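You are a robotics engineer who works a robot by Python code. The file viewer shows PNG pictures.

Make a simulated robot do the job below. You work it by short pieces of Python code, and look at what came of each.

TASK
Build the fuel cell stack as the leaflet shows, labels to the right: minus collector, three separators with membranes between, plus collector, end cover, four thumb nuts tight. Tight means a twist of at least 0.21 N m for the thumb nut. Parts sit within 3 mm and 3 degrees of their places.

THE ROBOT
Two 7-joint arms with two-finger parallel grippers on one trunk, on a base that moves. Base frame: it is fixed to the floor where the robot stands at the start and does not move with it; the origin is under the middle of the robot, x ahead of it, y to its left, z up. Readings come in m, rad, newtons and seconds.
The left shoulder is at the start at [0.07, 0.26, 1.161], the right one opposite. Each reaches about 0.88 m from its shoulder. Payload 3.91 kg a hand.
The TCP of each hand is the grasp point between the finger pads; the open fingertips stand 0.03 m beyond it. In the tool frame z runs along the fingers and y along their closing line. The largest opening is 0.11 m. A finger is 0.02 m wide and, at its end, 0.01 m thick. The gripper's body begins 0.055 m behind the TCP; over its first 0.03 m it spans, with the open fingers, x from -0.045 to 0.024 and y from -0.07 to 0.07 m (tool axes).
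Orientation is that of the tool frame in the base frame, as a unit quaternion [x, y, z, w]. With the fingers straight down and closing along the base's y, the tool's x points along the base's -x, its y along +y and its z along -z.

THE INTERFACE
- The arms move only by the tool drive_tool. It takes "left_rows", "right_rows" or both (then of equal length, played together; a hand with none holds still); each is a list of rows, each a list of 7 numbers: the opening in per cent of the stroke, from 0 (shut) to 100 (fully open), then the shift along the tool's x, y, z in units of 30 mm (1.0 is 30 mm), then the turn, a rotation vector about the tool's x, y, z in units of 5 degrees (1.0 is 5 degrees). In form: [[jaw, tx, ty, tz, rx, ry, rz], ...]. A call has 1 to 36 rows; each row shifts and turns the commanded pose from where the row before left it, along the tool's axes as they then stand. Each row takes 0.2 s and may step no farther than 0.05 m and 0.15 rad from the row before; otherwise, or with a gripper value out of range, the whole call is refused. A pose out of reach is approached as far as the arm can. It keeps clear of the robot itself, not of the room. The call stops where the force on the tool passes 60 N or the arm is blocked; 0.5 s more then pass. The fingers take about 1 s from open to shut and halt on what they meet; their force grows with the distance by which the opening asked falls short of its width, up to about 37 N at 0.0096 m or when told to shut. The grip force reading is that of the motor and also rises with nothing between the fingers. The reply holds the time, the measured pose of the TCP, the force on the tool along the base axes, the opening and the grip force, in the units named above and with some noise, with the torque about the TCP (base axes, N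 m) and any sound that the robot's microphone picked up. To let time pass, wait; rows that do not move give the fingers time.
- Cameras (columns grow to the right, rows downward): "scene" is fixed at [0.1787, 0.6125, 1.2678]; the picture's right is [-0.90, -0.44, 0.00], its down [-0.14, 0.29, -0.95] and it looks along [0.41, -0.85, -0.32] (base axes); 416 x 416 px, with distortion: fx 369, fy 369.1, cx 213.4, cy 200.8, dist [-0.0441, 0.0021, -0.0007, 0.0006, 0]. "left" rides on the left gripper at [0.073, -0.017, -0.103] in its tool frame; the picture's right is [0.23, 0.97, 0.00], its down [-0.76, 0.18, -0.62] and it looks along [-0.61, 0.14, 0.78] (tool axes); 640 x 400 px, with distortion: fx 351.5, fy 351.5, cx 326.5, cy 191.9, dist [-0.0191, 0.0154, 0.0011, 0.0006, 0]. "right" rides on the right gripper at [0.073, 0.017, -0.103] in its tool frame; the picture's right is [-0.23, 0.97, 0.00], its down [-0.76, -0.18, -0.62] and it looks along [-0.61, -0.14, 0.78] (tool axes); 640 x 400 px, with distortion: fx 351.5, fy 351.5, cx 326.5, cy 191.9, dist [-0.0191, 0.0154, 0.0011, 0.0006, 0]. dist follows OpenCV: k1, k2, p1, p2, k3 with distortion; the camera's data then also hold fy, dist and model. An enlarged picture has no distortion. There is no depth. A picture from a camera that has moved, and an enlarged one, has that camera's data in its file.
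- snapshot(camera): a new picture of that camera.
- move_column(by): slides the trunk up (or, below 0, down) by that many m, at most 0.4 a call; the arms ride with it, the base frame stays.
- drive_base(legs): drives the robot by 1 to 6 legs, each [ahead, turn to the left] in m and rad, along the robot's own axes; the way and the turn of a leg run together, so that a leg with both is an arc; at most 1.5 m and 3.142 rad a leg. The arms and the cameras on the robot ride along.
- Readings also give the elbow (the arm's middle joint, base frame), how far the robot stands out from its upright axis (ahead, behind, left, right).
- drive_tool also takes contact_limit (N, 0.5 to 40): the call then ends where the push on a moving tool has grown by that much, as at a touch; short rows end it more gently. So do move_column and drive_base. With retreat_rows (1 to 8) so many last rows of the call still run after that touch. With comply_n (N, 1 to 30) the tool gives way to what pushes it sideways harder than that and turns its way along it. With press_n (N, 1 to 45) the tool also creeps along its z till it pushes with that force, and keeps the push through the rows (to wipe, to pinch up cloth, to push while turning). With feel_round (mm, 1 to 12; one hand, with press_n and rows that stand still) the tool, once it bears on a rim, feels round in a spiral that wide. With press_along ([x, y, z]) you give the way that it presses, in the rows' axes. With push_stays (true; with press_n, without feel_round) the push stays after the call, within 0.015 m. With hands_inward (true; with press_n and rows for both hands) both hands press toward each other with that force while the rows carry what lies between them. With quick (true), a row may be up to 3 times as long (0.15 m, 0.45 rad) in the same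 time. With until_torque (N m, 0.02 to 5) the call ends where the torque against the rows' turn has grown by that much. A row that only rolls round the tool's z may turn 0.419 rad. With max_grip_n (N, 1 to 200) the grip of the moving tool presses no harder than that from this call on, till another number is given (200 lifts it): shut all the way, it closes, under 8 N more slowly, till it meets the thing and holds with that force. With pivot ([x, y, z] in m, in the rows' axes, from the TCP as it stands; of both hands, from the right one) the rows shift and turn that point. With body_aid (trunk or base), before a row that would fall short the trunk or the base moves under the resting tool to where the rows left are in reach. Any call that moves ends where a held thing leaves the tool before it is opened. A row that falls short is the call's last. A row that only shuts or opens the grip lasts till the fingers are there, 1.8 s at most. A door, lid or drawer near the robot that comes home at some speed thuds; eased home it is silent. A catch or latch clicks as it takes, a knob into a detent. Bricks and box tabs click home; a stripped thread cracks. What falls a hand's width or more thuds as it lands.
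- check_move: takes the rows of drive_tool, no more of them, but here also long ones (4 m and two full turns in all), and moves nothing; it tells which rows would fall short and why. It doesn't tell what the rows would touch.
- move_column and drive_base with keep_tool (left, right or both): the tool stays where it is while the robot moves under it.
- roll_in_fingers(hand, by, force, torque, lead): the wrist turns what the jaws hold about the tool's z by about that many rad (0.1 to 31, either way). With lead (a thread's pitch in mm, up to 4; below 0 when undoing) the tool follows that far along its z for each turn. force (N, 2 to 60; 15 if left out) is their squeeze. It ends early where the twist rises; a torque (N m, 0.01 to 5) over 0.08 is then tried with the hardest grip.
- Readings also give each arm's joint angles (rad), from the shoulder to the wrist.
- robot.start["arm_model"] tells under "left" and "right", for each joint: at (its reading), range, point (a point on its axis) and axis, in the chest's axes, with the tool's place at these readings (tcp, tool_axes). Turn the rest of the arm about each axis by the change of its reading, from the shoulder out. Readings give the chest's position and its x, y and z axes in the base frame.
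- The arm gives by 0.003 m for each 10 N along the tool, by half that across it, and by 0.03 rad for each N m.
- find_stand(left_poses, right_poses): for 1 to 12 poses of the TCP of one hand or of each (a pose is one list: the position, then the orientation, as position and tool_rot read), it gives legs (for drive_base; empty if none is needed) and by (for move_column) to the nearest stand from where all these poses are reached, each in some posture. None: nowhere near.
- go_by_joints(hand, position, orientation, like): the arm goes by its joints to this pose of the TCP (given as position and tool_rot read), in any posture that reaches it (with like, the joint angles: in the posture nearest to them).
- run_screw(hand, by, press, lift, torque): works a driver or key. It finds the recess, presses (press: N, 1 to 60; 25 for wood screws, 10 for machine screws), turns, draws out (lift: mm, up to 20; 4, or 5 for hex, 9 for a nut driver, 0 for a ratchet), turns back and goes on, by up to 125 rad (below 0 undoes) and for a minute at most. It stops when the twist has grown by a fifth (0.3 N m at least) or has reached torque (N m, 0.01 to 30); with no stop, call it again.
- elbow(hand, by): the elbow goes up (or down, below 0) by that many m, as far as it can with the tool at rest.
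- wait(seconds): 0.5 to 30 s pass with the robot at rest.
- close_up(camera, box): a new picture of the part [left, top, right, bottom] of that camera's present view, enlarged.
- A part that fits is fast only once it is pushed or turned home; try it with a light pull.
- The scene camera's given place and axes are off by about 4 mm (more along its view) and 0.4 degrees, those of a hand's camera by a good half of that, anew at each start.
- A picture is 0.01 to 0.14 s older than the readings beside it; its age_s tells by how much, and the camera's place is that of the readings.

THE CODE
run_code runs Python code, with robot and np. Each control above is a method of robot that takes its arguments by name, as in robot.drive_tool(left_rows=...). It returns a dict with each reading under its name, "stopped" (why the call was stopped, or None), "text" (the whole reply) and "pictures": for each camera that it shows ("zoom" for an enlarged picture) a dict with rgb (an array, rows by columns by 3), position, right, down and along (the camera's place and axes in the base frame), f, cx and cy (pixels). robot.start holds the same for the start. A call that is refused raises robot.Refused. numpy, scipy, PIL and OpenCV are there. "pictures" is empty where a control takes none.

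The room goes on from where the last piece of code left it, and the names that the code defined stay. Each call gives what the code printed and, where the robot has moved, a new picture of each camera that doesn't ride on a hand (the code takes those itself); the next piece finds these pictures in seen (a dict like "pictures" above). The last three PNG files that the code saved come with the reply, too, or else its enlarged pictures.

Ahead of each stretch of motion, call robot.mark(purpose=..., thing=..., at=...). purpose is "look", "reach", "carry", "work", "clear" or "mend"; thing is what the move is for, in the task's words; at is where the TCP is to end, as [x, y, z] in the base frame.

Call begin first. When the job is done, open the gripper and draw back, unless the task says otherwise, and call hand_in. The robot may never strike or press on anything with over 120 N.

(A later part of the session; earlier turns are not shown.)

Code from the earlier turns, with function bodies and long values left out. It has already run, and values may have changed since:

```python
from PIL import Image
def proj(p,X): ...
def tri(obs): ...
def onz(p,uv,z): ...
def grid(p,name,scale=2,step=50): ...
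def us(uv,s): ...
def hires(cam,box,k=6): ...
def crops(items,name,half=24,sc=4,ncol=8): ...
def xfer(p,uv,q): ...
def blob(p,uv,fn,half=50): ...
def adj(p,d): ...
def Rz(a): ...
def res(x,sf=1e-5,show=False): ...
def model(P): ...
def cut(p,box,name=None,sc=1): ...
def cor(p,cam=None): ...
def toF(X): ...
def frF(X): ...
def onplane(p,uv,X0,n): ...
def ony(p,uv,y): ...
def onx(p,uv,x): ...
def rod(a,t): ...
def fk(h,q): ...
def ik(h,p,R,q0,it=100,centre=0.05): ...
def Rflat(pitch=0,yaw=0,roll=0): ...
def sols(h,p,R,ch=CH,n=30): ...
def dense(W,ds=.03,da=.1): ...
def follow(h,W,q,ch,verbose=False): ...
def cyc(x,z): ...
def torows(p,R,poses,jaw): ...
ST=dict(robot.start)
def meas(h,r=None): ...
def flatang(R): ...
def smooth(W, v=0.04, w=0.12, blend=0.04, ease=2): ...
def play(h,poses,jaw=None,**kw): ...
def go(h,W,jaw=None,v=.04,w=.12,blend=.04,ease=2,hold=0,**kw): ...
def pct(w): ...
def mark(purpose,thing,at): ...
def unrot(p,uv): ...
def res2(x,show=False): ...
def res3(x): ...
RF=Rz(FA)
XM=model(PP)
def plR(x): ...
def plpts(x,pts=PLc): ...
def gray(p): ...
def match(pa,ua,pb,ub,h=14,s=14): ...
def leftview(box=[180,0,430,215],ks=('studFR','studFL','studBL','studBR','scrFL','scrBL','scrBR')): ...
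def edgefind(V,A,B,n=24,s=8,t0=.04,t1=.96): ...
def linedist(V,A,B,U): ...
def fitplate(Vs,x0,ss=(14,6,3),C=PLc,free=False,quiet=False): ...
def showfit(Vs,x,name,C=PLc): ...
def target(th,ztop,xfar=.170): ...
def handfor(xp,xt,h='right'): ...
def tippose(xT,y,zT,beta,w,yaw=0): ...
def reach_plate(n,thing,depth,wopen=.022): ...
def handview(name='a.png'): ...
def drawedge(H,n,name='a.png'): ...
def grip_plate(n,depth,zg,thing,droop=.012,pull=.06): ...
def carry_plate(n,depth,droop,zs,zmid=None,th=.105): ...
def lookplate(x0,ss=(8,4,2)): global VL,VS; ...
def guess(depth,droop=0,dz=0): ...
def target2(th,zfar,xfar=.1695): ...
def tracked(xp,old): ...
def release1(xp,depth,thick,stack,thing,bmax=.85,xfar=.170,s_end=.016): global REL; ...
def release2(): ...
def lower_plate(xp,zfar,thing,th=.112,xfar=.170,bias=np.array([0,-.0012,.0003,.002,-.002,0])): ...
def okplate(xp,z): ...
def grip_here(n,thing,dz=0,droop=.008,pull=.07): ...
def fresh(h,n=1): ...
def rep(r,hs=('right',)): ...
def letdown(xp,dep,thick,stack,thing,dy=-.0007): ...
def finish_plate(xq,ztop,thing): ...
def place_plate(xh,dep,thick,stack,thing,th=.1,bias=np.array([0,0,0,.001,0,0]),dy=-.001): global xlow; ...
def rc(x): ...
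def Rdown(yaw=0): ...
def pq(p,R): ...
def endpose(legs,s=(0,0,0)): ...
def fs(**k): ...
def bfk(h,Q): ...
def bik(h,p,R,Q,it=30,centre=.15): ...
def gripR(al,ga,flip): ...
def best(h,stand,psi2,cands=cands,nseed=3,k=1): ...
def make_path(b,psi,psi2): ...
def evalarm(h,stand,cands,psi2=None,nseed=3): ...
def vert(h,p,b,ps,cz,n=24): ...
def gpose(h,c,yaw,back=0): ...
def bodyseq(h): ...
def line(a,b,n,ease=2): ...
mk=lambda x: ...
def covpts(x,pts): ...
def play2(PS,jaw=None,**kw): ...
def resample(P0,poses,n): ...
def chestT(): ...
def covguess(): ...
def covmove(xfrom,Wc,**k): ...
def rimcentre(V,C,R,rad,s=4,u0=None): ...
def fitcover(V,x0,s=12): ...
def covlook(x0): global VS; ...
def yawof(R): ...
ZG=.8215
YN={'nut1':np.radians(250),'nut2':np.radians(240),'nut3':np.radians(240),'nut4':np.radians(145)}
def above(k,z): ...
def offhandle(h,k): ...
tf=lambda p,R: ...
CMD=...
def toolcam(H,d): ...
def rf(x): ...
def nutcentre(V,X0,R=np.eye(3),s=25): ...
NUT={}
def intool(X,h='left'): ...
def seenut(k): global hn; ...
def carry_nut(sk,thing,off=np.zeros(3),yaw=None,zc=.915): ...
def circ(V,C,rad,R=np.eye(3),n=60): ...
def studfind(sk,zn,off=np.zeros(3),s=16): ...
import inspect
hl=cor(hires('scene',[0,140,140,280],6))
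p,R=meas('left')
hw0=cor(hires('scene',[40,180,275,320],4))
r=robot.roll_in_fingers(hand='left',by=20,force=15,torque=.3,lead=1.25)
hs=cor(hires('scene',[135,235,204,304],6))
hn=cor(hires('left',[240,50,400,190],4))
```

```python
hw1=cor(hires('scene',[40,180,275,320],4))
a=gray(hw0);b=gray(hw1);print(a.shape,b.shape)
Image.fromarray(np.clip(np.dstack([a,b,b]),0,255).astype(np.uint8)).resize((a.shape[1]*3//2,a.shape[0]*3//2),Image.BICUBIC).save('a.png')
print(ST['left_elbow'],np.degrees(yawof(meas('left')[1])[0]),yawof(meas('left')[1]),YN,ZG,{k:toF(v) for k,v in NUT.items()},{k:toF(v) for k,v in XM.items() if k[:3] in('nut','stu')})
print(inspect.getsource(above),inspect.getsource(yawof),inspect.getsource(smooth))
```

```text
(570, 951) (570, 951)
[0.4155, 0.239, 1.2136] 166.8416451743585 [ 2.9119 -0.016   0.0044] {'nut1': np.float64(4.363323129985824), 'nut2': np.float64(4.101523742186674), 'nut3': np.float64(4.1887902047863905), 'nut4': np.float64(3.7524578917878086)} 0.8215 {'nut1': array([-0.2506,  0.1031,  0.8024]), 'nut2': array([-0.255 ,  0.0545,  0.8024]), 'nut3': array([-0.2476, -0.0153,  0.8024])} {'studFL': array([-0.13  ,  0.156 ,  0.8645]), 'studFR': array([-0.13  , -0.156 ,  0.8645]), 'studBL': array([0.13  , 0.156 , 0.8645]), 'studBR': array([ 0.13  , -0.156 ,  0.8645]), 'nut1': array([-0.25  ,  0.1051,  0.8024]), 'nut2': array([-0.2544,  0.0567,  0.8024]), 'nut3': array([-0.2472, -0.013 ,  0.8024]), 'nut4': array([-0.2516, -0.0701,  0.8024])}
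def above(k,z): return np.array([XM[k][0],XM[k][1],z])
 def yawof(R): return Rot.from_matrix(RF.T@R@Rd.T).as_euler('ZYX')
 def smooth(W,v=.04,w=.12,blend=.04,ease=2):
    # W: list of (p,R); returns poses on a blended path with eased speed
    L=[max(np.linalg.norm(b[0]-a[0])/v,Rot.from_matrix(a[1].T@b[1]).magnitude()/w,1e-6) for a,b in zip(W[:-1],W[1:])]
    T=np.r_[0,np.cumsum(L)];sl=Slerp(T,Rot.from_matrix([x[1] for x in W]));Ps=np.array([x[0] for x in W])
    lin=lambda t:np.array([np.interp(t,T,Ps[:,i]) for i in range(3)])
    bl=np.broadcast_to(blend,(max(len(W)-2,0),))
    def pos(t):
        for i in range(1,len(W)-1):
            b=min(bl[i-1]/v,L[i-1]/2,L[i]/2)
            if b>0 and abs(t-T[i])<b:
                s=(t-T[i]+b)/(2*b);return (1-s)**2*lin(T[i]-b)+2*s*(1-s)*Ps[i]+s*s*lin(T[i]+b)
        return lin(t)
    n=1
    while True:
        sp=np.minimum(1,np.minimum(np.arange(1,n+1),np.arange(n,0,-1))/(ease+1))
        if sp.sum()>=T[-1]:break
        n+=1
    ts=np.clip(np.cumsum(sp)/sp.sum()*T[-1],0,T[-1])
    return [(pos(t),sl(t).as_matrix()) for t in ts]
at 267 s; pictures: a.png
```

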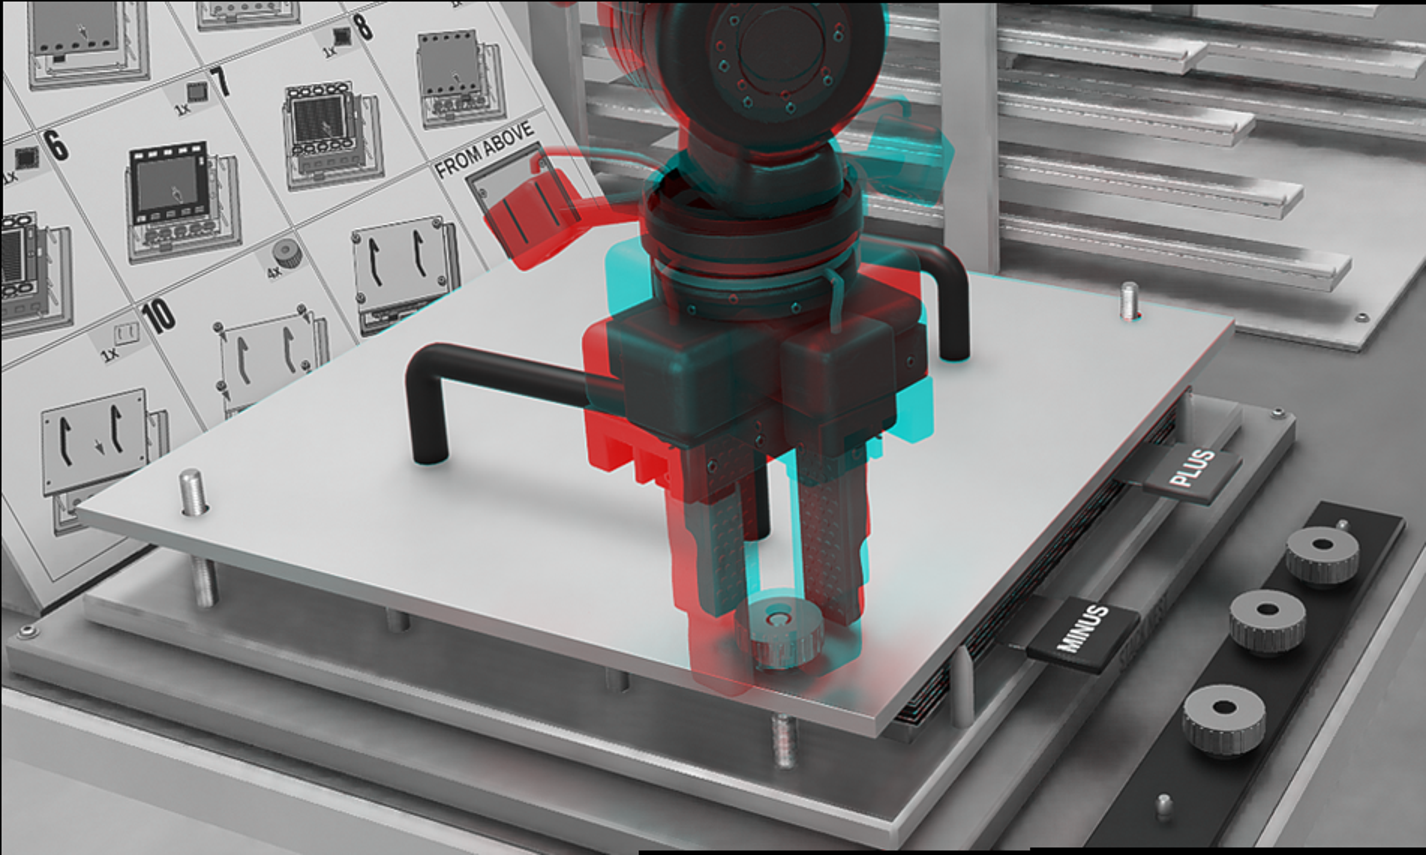

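```python
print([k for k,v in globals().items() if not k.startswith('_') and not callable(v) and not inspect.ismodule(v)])
print({k:toF(v).round(3) for k,v in XM.items()})
sr=robot.snapshot(camera='right')['pictures']['right'];Image.fromarray(sr['rgb']).resize((1280,800)).save('a.png')
sl=robot.snapshot(camera='left')['pictures']['left'];Image.fromarray(sl['rgb']).resize((1280,800)).save('b.png')
hr=cor(hires('scene',[100,100,310,260],4));grid(hr,'c.png',1.5)
```

```text
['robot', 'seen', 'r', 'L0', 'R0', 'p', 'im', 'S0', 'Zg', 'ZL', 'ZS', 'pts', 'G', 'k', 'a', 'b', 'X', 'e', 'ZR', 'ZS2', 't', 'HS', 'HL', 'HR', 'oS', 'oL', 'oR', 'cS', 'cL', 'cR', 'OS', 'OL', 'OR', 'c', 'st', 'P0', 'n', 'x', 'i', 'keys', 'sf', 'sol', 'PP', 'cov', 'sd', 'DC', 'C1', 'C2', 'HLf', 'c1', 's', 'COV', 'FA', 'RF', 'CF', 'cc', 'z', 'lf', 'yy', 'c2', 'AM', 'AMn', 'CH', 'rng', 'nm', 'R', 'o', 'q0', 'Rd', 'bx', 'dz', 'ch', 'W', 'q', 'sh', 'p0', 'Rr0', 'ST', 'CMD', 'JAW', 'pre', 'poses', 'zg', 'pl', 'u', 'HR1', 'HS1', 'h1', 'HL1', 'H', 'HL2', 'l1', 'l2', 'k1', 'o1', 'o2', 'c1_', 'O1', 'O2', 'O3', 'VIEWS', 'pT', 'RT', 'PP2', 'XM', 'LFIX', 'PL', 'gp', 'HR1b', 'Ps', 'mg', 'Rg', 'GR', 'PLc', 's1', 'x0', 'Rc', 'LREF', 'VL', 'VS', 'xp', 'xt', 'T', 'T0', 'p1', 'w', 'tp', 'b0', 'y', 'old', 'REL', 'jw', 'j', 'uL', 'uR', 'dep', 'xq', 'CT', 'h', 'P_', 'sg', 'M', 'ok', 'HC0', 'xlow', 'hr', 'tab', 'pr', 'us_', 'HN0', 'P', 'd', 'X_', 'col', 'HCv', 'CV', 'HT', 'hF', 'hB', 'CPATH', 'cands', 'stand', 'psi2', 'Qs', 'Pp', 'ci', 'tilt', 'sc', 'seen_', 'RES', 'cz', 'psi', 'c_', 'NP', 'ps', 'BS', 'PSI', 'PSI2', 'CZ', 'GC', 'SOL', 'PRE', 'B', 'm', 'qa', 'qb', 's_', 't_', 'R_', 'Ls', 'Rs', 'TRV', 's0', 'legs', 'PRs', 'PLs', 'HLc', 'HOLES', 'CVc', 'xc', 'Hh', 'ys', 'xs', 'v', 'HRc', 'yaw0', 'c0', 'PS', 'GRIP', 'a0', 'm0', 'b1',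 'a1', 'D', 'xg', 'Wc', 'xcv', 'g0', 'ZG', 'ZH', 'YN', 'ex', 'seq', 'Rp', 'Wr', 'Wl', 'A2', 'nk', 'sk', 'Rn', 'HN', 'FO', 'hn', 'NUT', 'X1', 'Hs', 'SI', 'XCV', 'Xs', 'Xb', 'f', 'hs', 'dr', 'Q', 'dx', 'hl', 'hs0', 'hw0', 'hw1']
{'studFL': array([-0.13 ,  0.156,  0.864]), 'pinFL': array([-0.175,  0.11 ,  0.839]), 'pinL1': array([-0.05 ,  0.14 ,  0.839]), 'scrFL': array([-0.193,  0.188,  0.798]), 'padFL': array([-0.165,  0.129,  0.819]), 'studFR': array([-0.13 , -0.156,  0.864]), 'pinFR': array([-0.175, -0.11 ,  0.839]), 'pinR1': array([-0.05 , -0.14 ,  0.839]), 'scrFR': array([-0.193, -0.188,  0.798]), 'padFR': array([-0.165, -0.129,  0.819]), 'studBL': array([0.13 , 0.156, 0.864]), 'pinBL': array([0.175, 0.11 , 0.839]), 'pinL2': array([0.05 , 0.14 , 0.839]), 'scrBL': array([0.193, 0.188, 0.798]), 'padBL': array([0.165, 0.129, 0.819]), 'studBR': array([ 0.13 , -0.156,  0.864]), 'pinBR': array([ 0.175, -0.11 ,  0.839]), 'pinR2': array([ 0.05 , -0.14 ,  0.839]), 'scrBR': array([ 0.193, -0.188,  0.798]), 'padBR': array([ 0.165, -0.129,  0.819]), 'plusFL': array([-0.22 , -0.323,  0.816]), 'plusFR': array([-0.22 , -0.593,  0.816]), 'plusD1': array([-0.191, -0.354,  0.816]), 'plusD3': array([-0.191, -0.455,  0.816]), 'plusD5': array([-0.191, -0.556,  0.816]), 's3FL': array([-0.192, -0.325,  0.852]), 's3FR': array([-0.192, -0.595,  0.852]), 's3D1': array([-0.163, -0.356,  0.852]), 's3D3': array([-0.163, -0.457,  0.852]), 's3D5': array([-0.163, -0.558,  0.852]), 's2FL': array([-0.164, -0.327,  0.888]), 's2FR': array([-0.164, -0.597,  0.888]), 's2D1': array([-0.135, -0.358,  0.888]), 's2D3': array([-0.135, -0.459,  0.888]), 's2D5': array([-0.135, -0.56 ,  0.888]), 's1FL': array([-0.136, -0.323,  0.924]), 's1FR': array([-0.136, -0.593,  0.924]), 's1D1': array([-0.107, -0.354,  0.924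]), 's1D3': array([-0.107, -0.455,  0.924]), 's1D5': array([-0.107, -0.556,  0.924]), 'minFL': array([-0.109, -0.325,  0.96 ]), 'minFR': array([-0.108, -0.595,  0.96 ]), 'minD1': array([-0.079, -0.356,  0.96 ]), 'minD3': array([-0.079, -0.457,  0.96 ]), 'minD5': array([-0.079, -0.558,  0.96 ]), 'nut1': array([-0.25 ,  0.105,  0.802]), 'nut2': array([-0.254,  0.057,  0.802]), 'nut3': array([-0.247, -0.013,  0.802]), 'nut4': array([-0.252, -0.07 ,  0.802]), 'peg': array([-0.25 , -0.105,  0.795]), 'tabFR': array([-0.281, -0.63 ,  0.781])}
at 267 s; pictures: a.png, b.png, c.png
```

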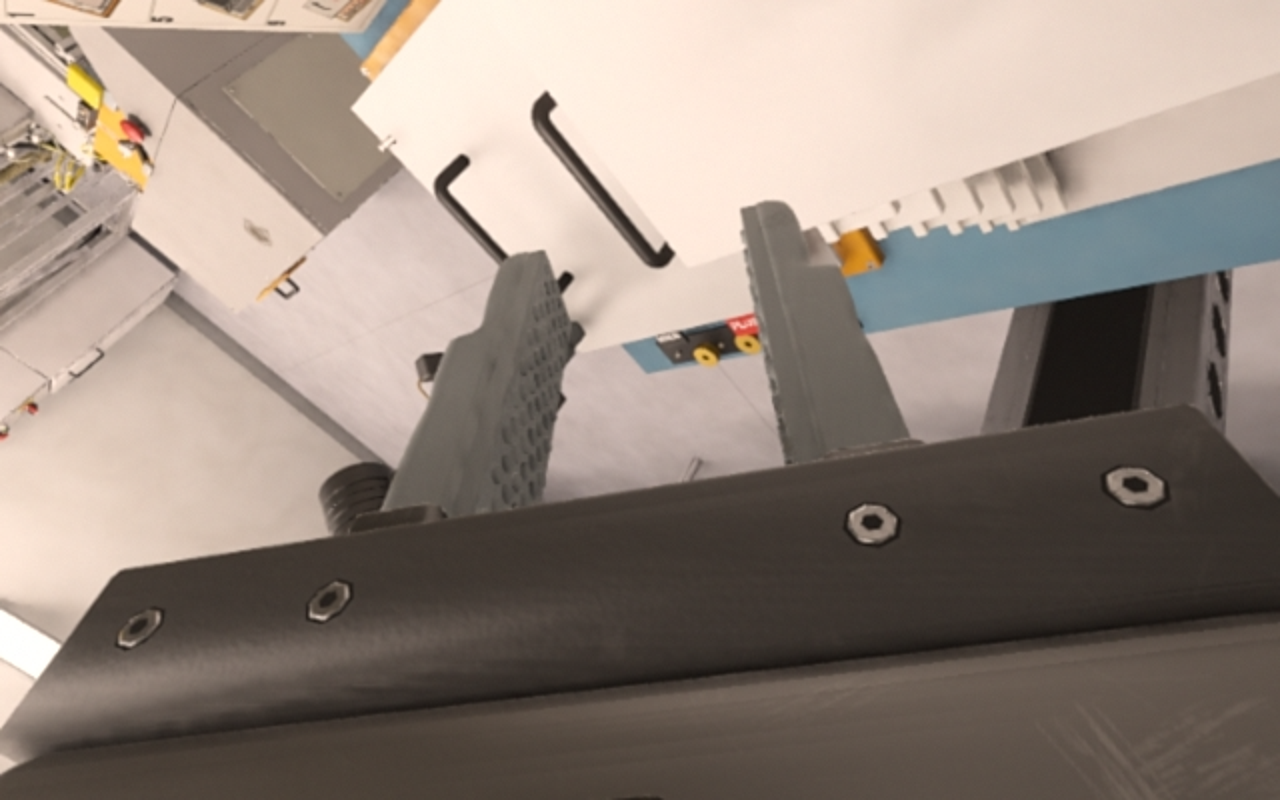

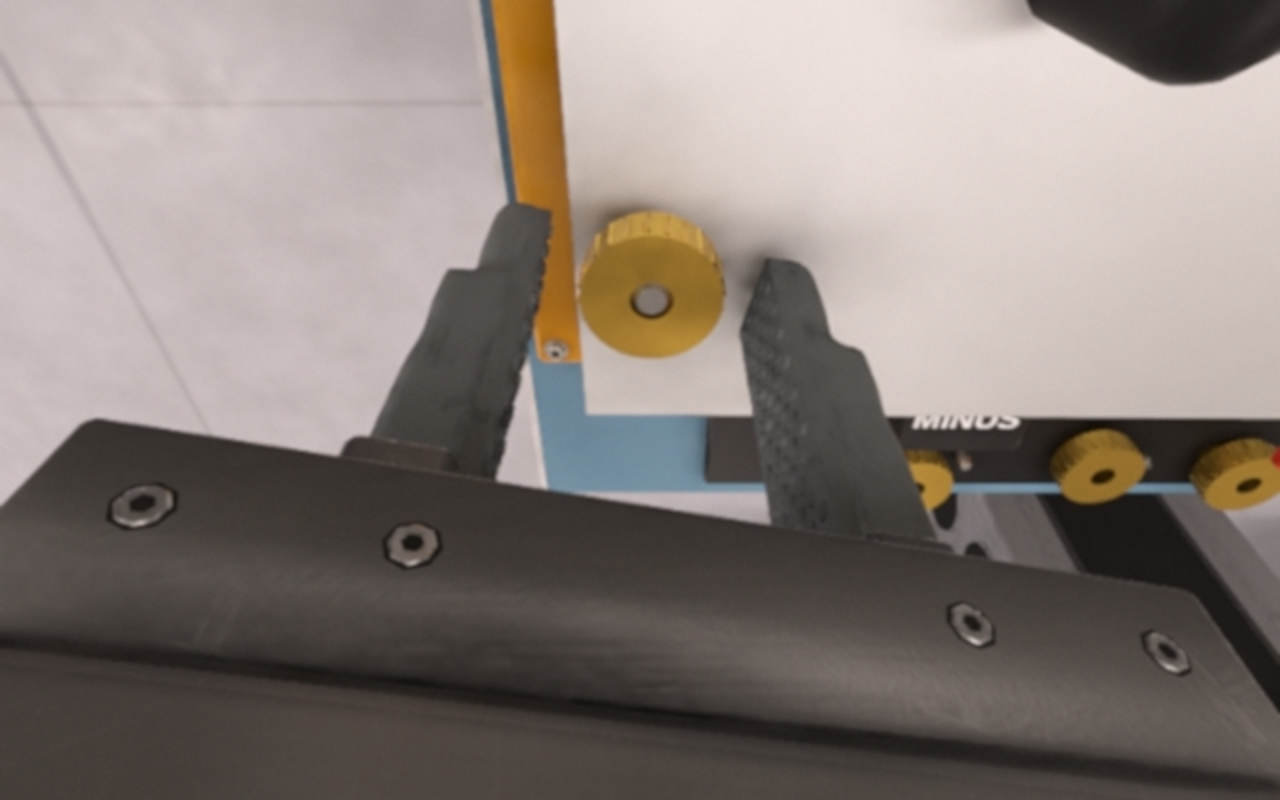

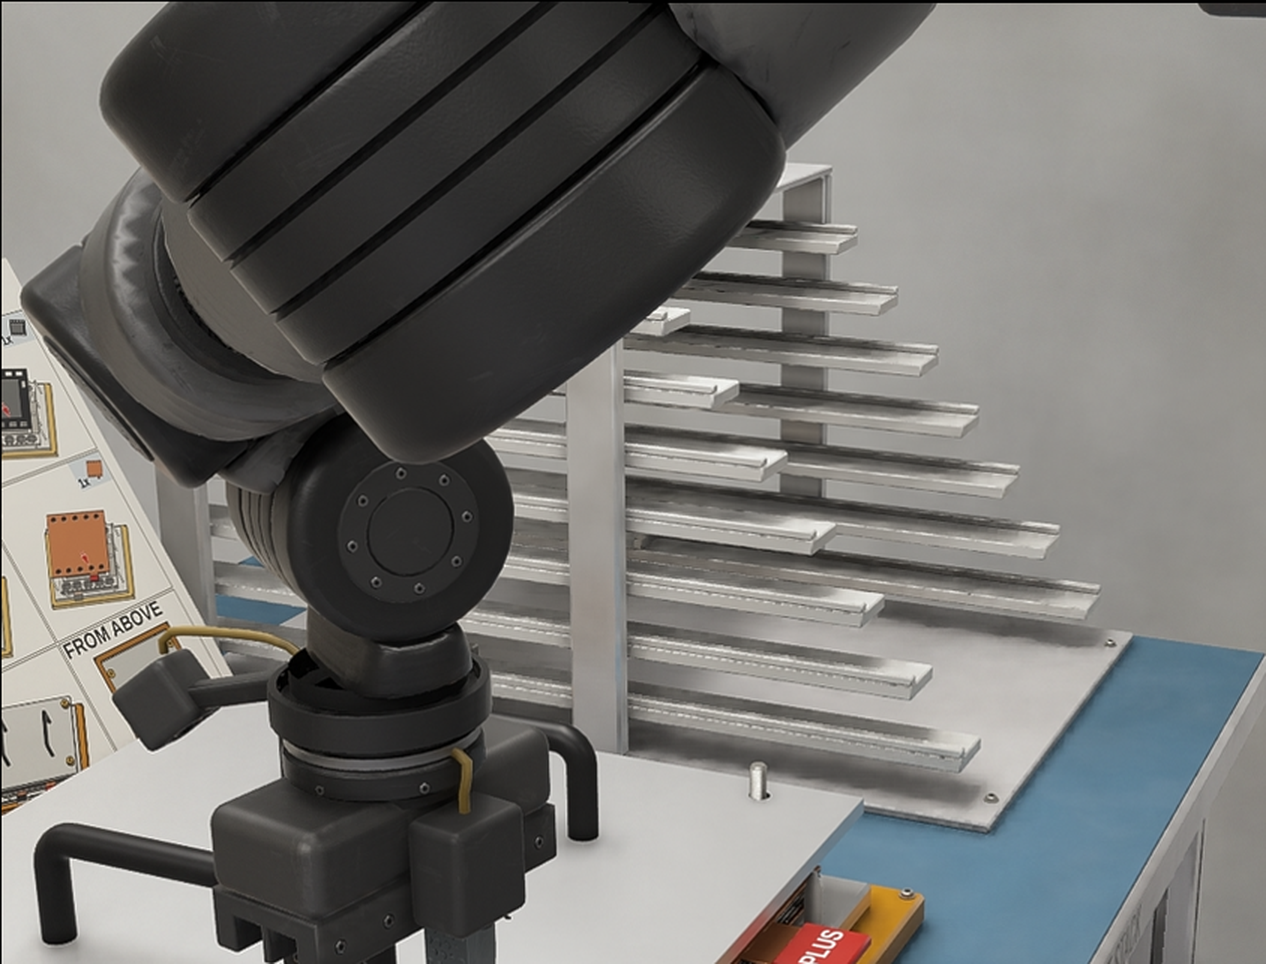

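```python
print('leaflet foot',toF(onz(hw0,np.array([28,407.]),.785)))
OFF=RF@[-.0005,-.0021,0]
def to_nut(nk,zc=.915,via=None,w=.041):
    CMD['left']=meas('left');p,R=CMD['left'];Rn=Rdown(yawof(R)[0]);R2=Rdown(YN[nk]);X=NUT[nk] if nk in NUT else XM[nk]+OFF
    T=np.array([X[0],X[1],.850]);j0=pct(ST['left_width'])
    W=[(np.array([p[0],p[1],zc]),Rn)]+(via or [])+[(np.array([T[0],T[1],min(zc,.915)]),R2),(T,R2)]
    poses=smooth([CMD['left']]+W,v=.03,blend=[.012]+[.04]*(len(W)-2));jaw=np.r_[[j0]*4,np.full(len(poses)-4,pct(w))]
    t=robot.check_move(left_rows=torows(*CMD['left'],poses,jaw))['text'];print(len(poses),t)
    return poses,jaw,T,t
poses,jaw,T,t=to_nut('nut4',w=.0435)
for q in poses: print(toF(q[0]),round(np.degrees(yawof(q[1])[0])))
assert t.startswith('every')
mark('reach','thumb nut',[T[0],T[1],ZG])
r=play('left',poses+[poses[-1]],np.r_[jaw,jaw[-1]])
NUT['nut4']=XM['nut4']+OFF
X4=seenut('nut4')
```

```text
leaflet foot [0.217  0.1613 0.785 ]
14 every row is in reach
[-0.1296  0.1557  0.8924] 167
[-0.1304  0.1541  0.9105] 167
[-0.1423  0.132   0.915 ] 172
[-0.1564  0.1058  0.915 ] 177
[-0.1704  0.0797  0.915 ] -177
[-0.1845  0.0535  0.915 ] -172
[-0.1985  0.0274  0.915 ] -166
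[-0.2126  0.0013  0.915 ] -161
[-0.2266 -0.0249  0.915 ] -155
[-0.2404 -0.0506  0.9145] -149
[-0.2495 -0.0673  0.9038] -145
[-0.2521 -0.0722  0.8797] -145
[-0.2521 -0.0722  0.8599] -145
[-0.2521 -0.0722  0.85  ] -145
t 270.6 stopped: None {"left joints allow a turn about the tool's z of": [4.014, -2.094]}
left F [-0.2532 -0.0722  0.8496] rd [0.0009 0.0014 0.0015] err [-0.0011 -0.     -0.0004] [ 0.003 -0.003  0.001] f [0.6, 0.7, 0.0] m [0.02, 0.04, -0.04] w 0.0435 0.2 q [0.97, 0.295, -2.185, 2.133, -1.203, -0.899, 0.911]
nut4 [-0.2519 -0.0716  0.8024] in tool [0.0013 0.0003 0.0472]
at 271 s; pictures: scene, a.png
```

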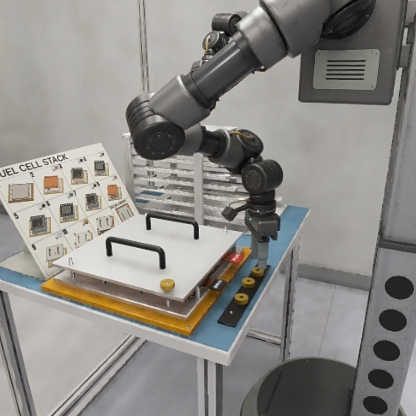

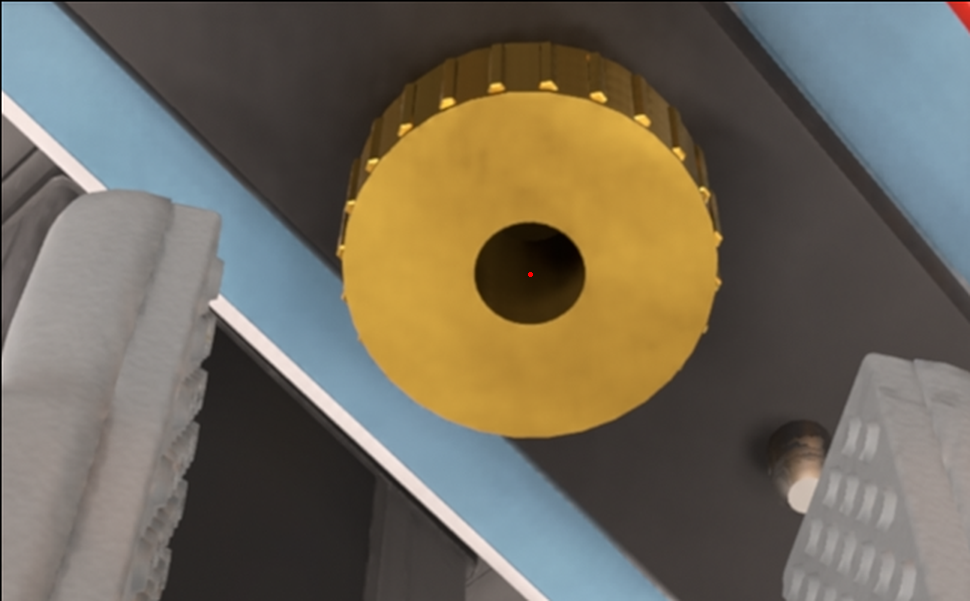

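```python
def down_to(X,g=.7):
    p,R=meas('left');pc,Rc=CMD['left'];Xg=X-R[:,2]*.019;d=Xg-p;T=pc+np.array([g*d[0],g*d[1],ZG-p[2]])
    return play('left',[(pc+(T-pc)*np.array([a,a,b]),Rc) for a,b in((.5,.25),(1,.6),(1,.87),(1,1),(1,1))])
r=down_to(X4);NUT['nut4']=X4;X4b=seenut('nut4')
```

```text
t 271.8 stopped: None {"left joints allow a turn about the tool's z of": [3.84, -2.443]}
left F [-0.2506 -0.0709  0.8222] rd [-0.001  -0.0006 -0.0004] err [0.0005 0.0009 0.0002] [ 0.006 -0.003  0.003] f [0.1, -0.7, 0.5] m [0.01, -0.03, -0.04] w 0.0435 0.0 q [0.916, 0.333, -2.173, 2.03, -1.079, -0.909, 0.719]
nut4 [-0.2512 -0.0704  0.8024] in tool [-0.0003 -0.0008  0.0198]
at 272 s; pictures: scene, a.png
```

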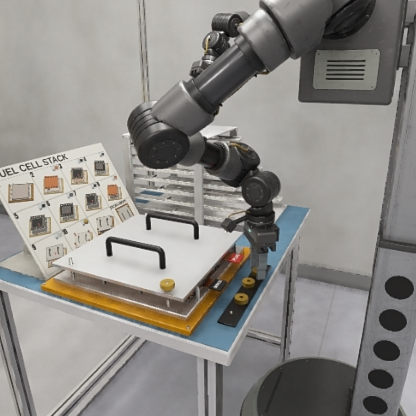

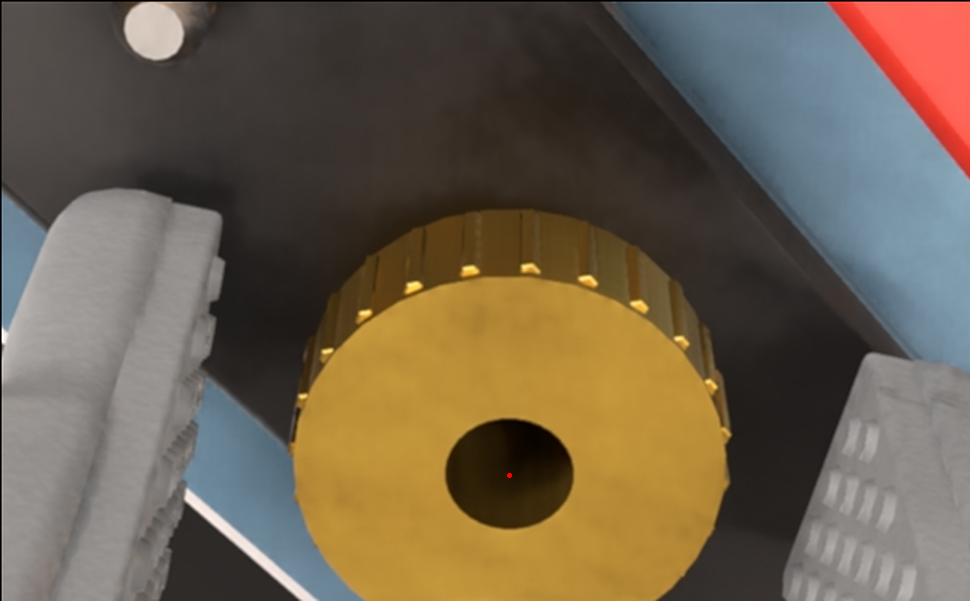

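```python
r=play('left',[CMD['left']],0)
print(ST['left_width'],ST['left_grasp_force'])
def plan_carry(sk,off,yaw,zc):
    p,R=CMD['left'];R2=Rdown(yaw);T=above(sk,.8645+.0355+.008)+off
    W=[(np.array([p[0],p[1],zc]),R),(np.array([T[0],T[1],max(zc,.925)]),R2),(T,R2)]
    poses=smooth([CMD['left']]+W,v=.03,blend=[.05,.035]);rows=torows(*CMD['left'],poses,0)
    ex=[[0,0,0,.8,0,0,0]]+[[0,0,0,0,0,0,4.75]]*8
    t=robot.check_move(left_rows=rows+ex)['text'];print(len(poses),t)
    return poses,T,t
poses,T,t=plan_carry('studBR',RF@[0,-.0012,0],np.radians(250),.955)
for q in poses: print(toF(q[0]),round(np.degrees(yawof(q[1])[0])))
hn=cor(hires('left',[240,50,400,190],4));grid(hn,'a.png',1.5)
```

```text
t 272.8 stopped: None {'left_mean force': [-0.14, 0.21, -0.27], 'right_mean force': [0.11, -0.06, -0.06], "left joints allow a turn about the tool's z of": [3.84, -2.443]}
left F [-0.2503 -0.0709  0.8221] rd [-0.001  -0.0007 -0.0004] err [0.0008 0.0009 0.0002] [ 0.006 -0.002  0.003] f [-0.2, -0.5, -0.4] m [0.0, 0.03, -0.03] w 0.0276 36.9 q [0.918, 0.333, -2.173, 2.03, -1.077, -0.908, 0.717]
0.0276 36.9
22 every row is in reach
[-0.2512 -0.0718  0.8314] -145
[-0.2512 -0.0718  0.8505] -145
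[-0.2512 -0.0718  0.879 ] -145
[-0.2511 -0.0718  0.9075] -145
[-0.2465 -0.0729  0.9312] -145
[-0.2339 -0.0757  0.9468] -144
[-0.2133 -0.0803  0.9543] -142
[-0.1861 -0.0864  0.955 ] -139
[-0.1583 -0.0926  0.955 ] -136
[-0.1304 -0.0989  0.955 ] -134
[-0.1026 -0.1051  0.955 ] -131
[-0.0748 -0.1113  0.955 ] -129
[-0.0469 -0.1176  0.955 ] -126
[-0.0191 -0.1238  0.955 ] -124
[ 0.0088 -0.1301  0.955 ] -121
[ 0.0366 -0.1363  0.955 ] -119
[ 0.0645 -0.1425  0.955 ] -116
[ 0.0923 -0.1488  0.955 ] -113
[ 0.1183 -0.1546  0.9531] -111
[ 0.1297 -0.1571  0.9363] -110
[ 0.13   -0.1572  0.9175] -110
[ 0.13   -0.1572  0.908 ] -110
at 273 s; pictures: scene, a.png
```

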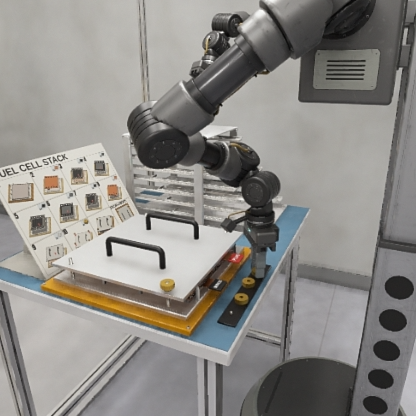

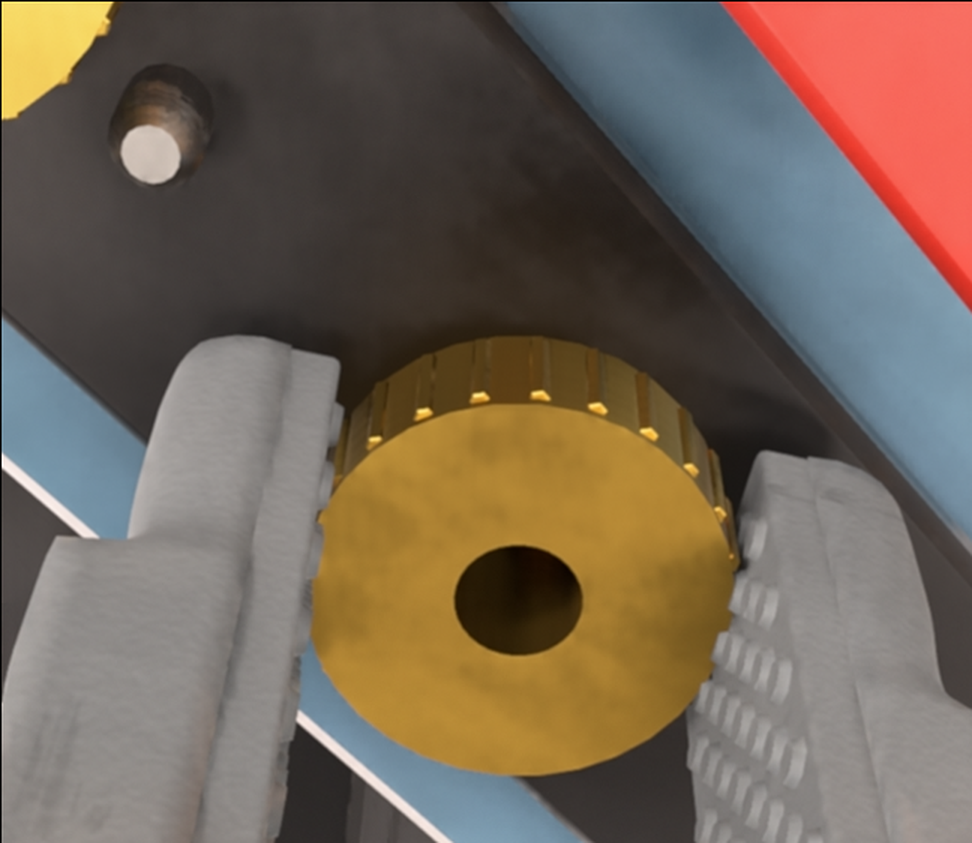

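```python
poses,T,t=plan_carry('studBR',RF@[0,-.0012,.003],np.radians(250),.955);assert t.startswith('every')
mark('carry','thumb nut',[T[0],T[1],.889])
r=play('left',poses+[poses[-1]],0)
hn=cor(hires('left',[240,50,400,190],4))
Xs,Xb=studfind('studBR',.0197,RF@[0,-.0012,0],s=30)
def sbox(X,h=34.5):
    u=proj(seen['scene'],X)[0];return [u[0]-h,u[1]-h,u[0]+h,u[1]+h]
hs=cor(hires('scene',sbox(XM['studBR']),6));grid(hs,'b.png',2)
```

```text
21 every row is in reach
t 277.5 stopped: None {"left joints allow a turn about the tool's z of": [4.014, -5.411]}
left F [ 0.1289 -0.1595  0.9101] rd [ 0.002  -0.0002  0.001 ] err [-0.001  -0.0024 -0.0009] [ 0.     0.003 -0.005] f [0.4, 0.4, -0.7] m [0.02, 0.01, 0.04] w 0.0276 36.8 q [1.339, -0.005, -2.039, 0.902, -1.061, 0.093, 0.649]
nut in tool [-0.0005 -0.0002  0.0197] stud (hand frame) - model [-0.0007 -0.0022  0.    ] stud - nut bottom [ 0.0008  0.0018 -0.0094]
at 278 s; pictures: scene, a.png, b.png
```

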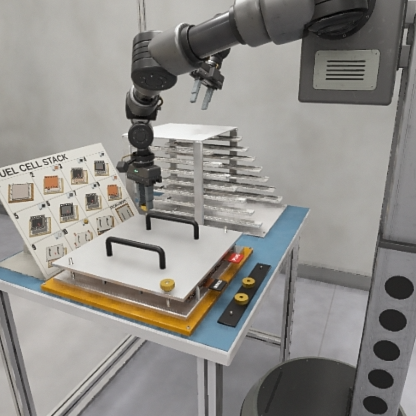

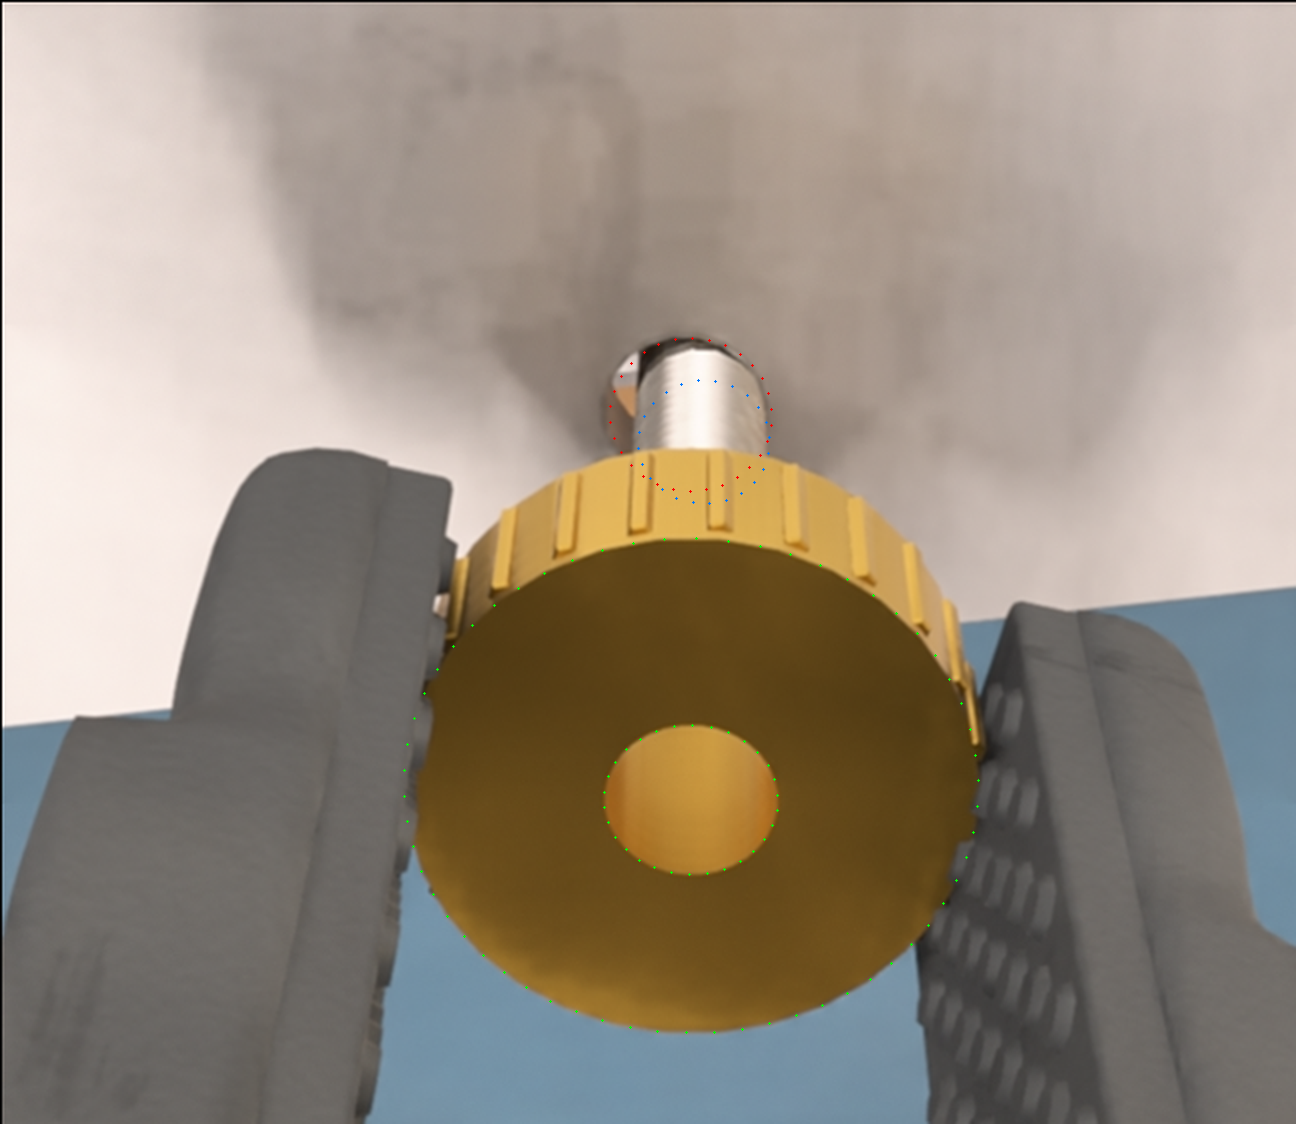

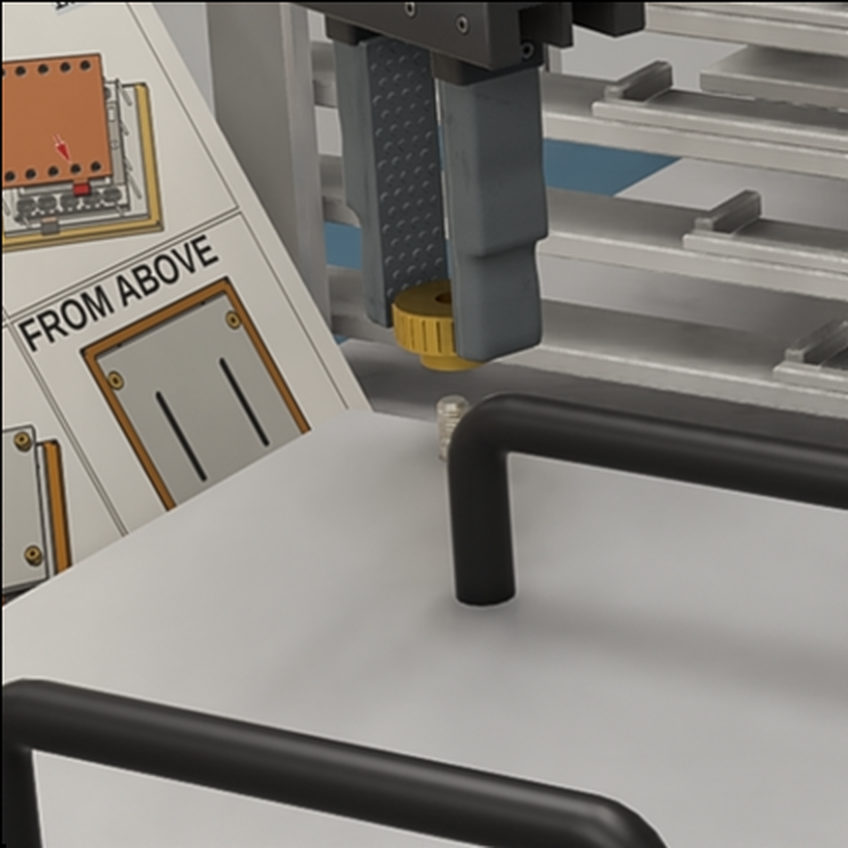

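```python
def centre_down(d,g=.5,dz=.0065):
    p,R=CMD['left'];T=p+np.array([d[0]*g,d[1]*g,-dz])
    return play('left',[(p+(T-p)*np.array([.5,.5,.3]),R),(p+(T-p)*np.array([1,1,.7]),R),(T,R)],0)
r=centre_down(Xs-Xb)
offh=Xs-XM['studBR']
hn=cor(hires('left',[240,50,400,190],4))
Xs,Xb=studfind('studBR',.0197,offh,s=16)
hs=cor(hires('scene',sbox(XM['studBR']),6));grid(hs,'b.png',2)
```

```text
t 278.5 stopped: None {"left joints allow a turn about the tool's z of": [4.014, -5.411]}
left F [ 0.1286 -0.1565  0.9024] rd [0.0009 0.0013 0.0017] err [-0.0018 -0.0002 -0.0021] [-0.001  0.002 -0.006] f [0.4, -0.3, -0.5] m [-0.01, 0.01, -0.01] w 0.0276 37.0 q [1.325, -0.009, -2.046, 0.881, -1.051, 0.096, 0.639]
nut in tool [-0.0005 -0.0002  0.0197] stud (hand frame) - model [-0.0012 -0.0009  0.    ] stud - nut bottom [ 0.0005  0.0001 -0.0017]
at 278 s; pictures: scene, a.png, b.png
```

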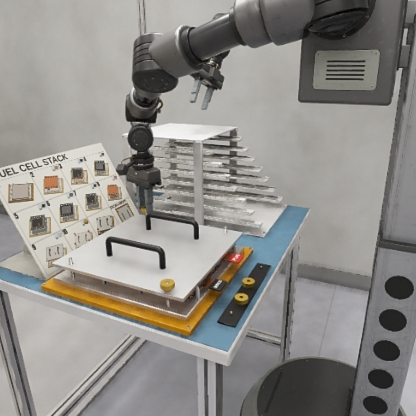

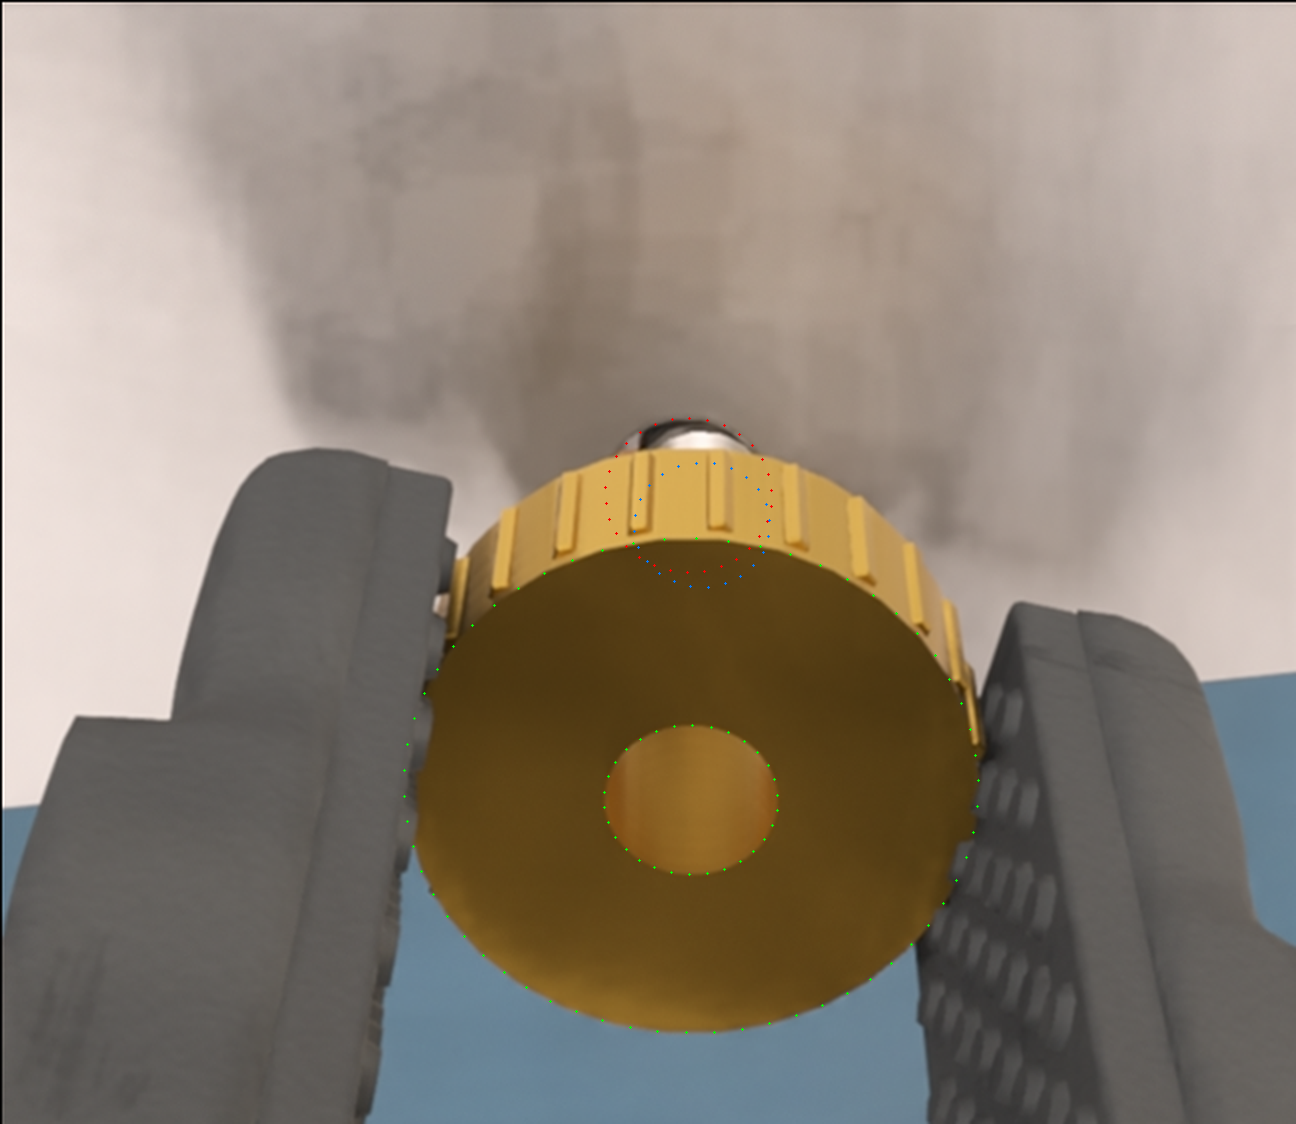

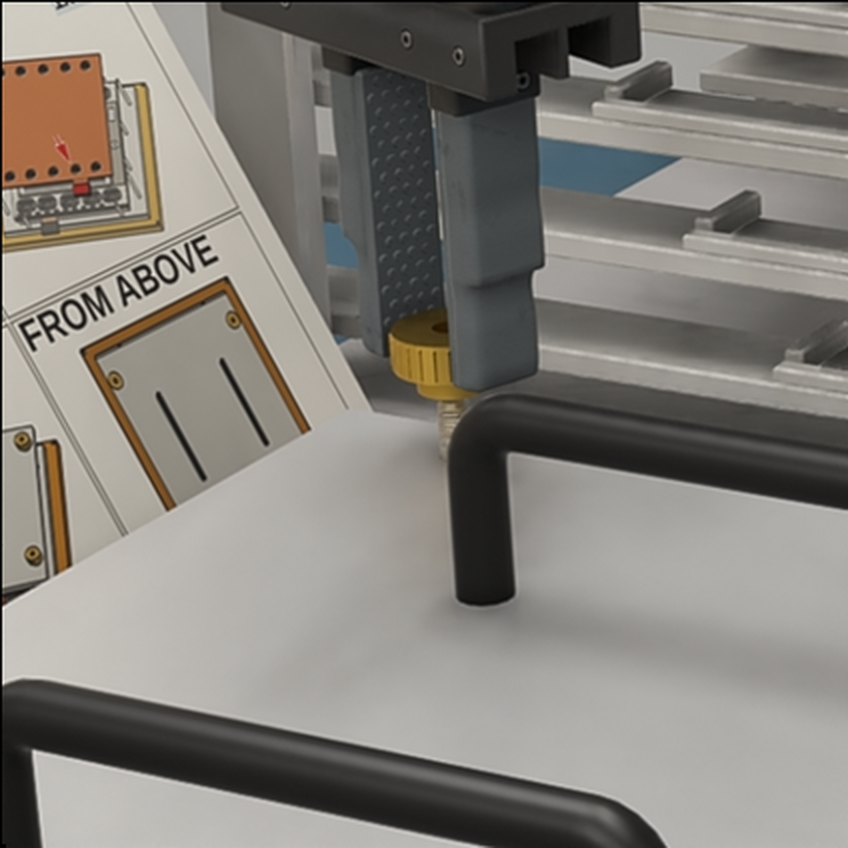

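```python
def set_on(sk,dx=np.zeros(3),n=11):
    p,R=CMD['left'];poses=[(p+dx+np.array([0,0,-.0015*(i+1)]),R) for i in range(n)]
    r=play('left',poses,0,contact_limit=4);looknut(sk);return r
def looknut(sk):
    global hs,hn
    hs=cor(hires('scene',sbox(XM[sk]),6));grid(hs,'b.png',2)
    hn=cor(hires('left',[240,50,400,190],4));grid(hn,'a.png',1.5)
r=set_on('studBR')
```

```text
t 281.3 stopped: stopped in row 11 (left hand): the force on the tool changed by as much as was asked; the commanded pose now lies on the row's line, as far along as the tool got {"left joints allow a turn about the tool's z of": [4.014, -5.236], 'stopped in row 11 (left hand)': "the force on the tool changed by as much as was asked; the commanded pose now lies on the row's line, as far along as the tool got"}
left F [ 0.1304 -0.1573  0.8886] rd [0.0002 0.0008 0.0007] err [ 0.0001 -0.001   0.0006] [ 0.     0.002 -0.004] f [-0.7, -0.4, 0.2] m [0.05, 0.02, -0.01] w 0.0275 36.7 q [1.295, -0.031, -2.063, 0.817, -1.03, 0.11, 0.611]
at 281 s; pictures: scene, b.png, a.png
```

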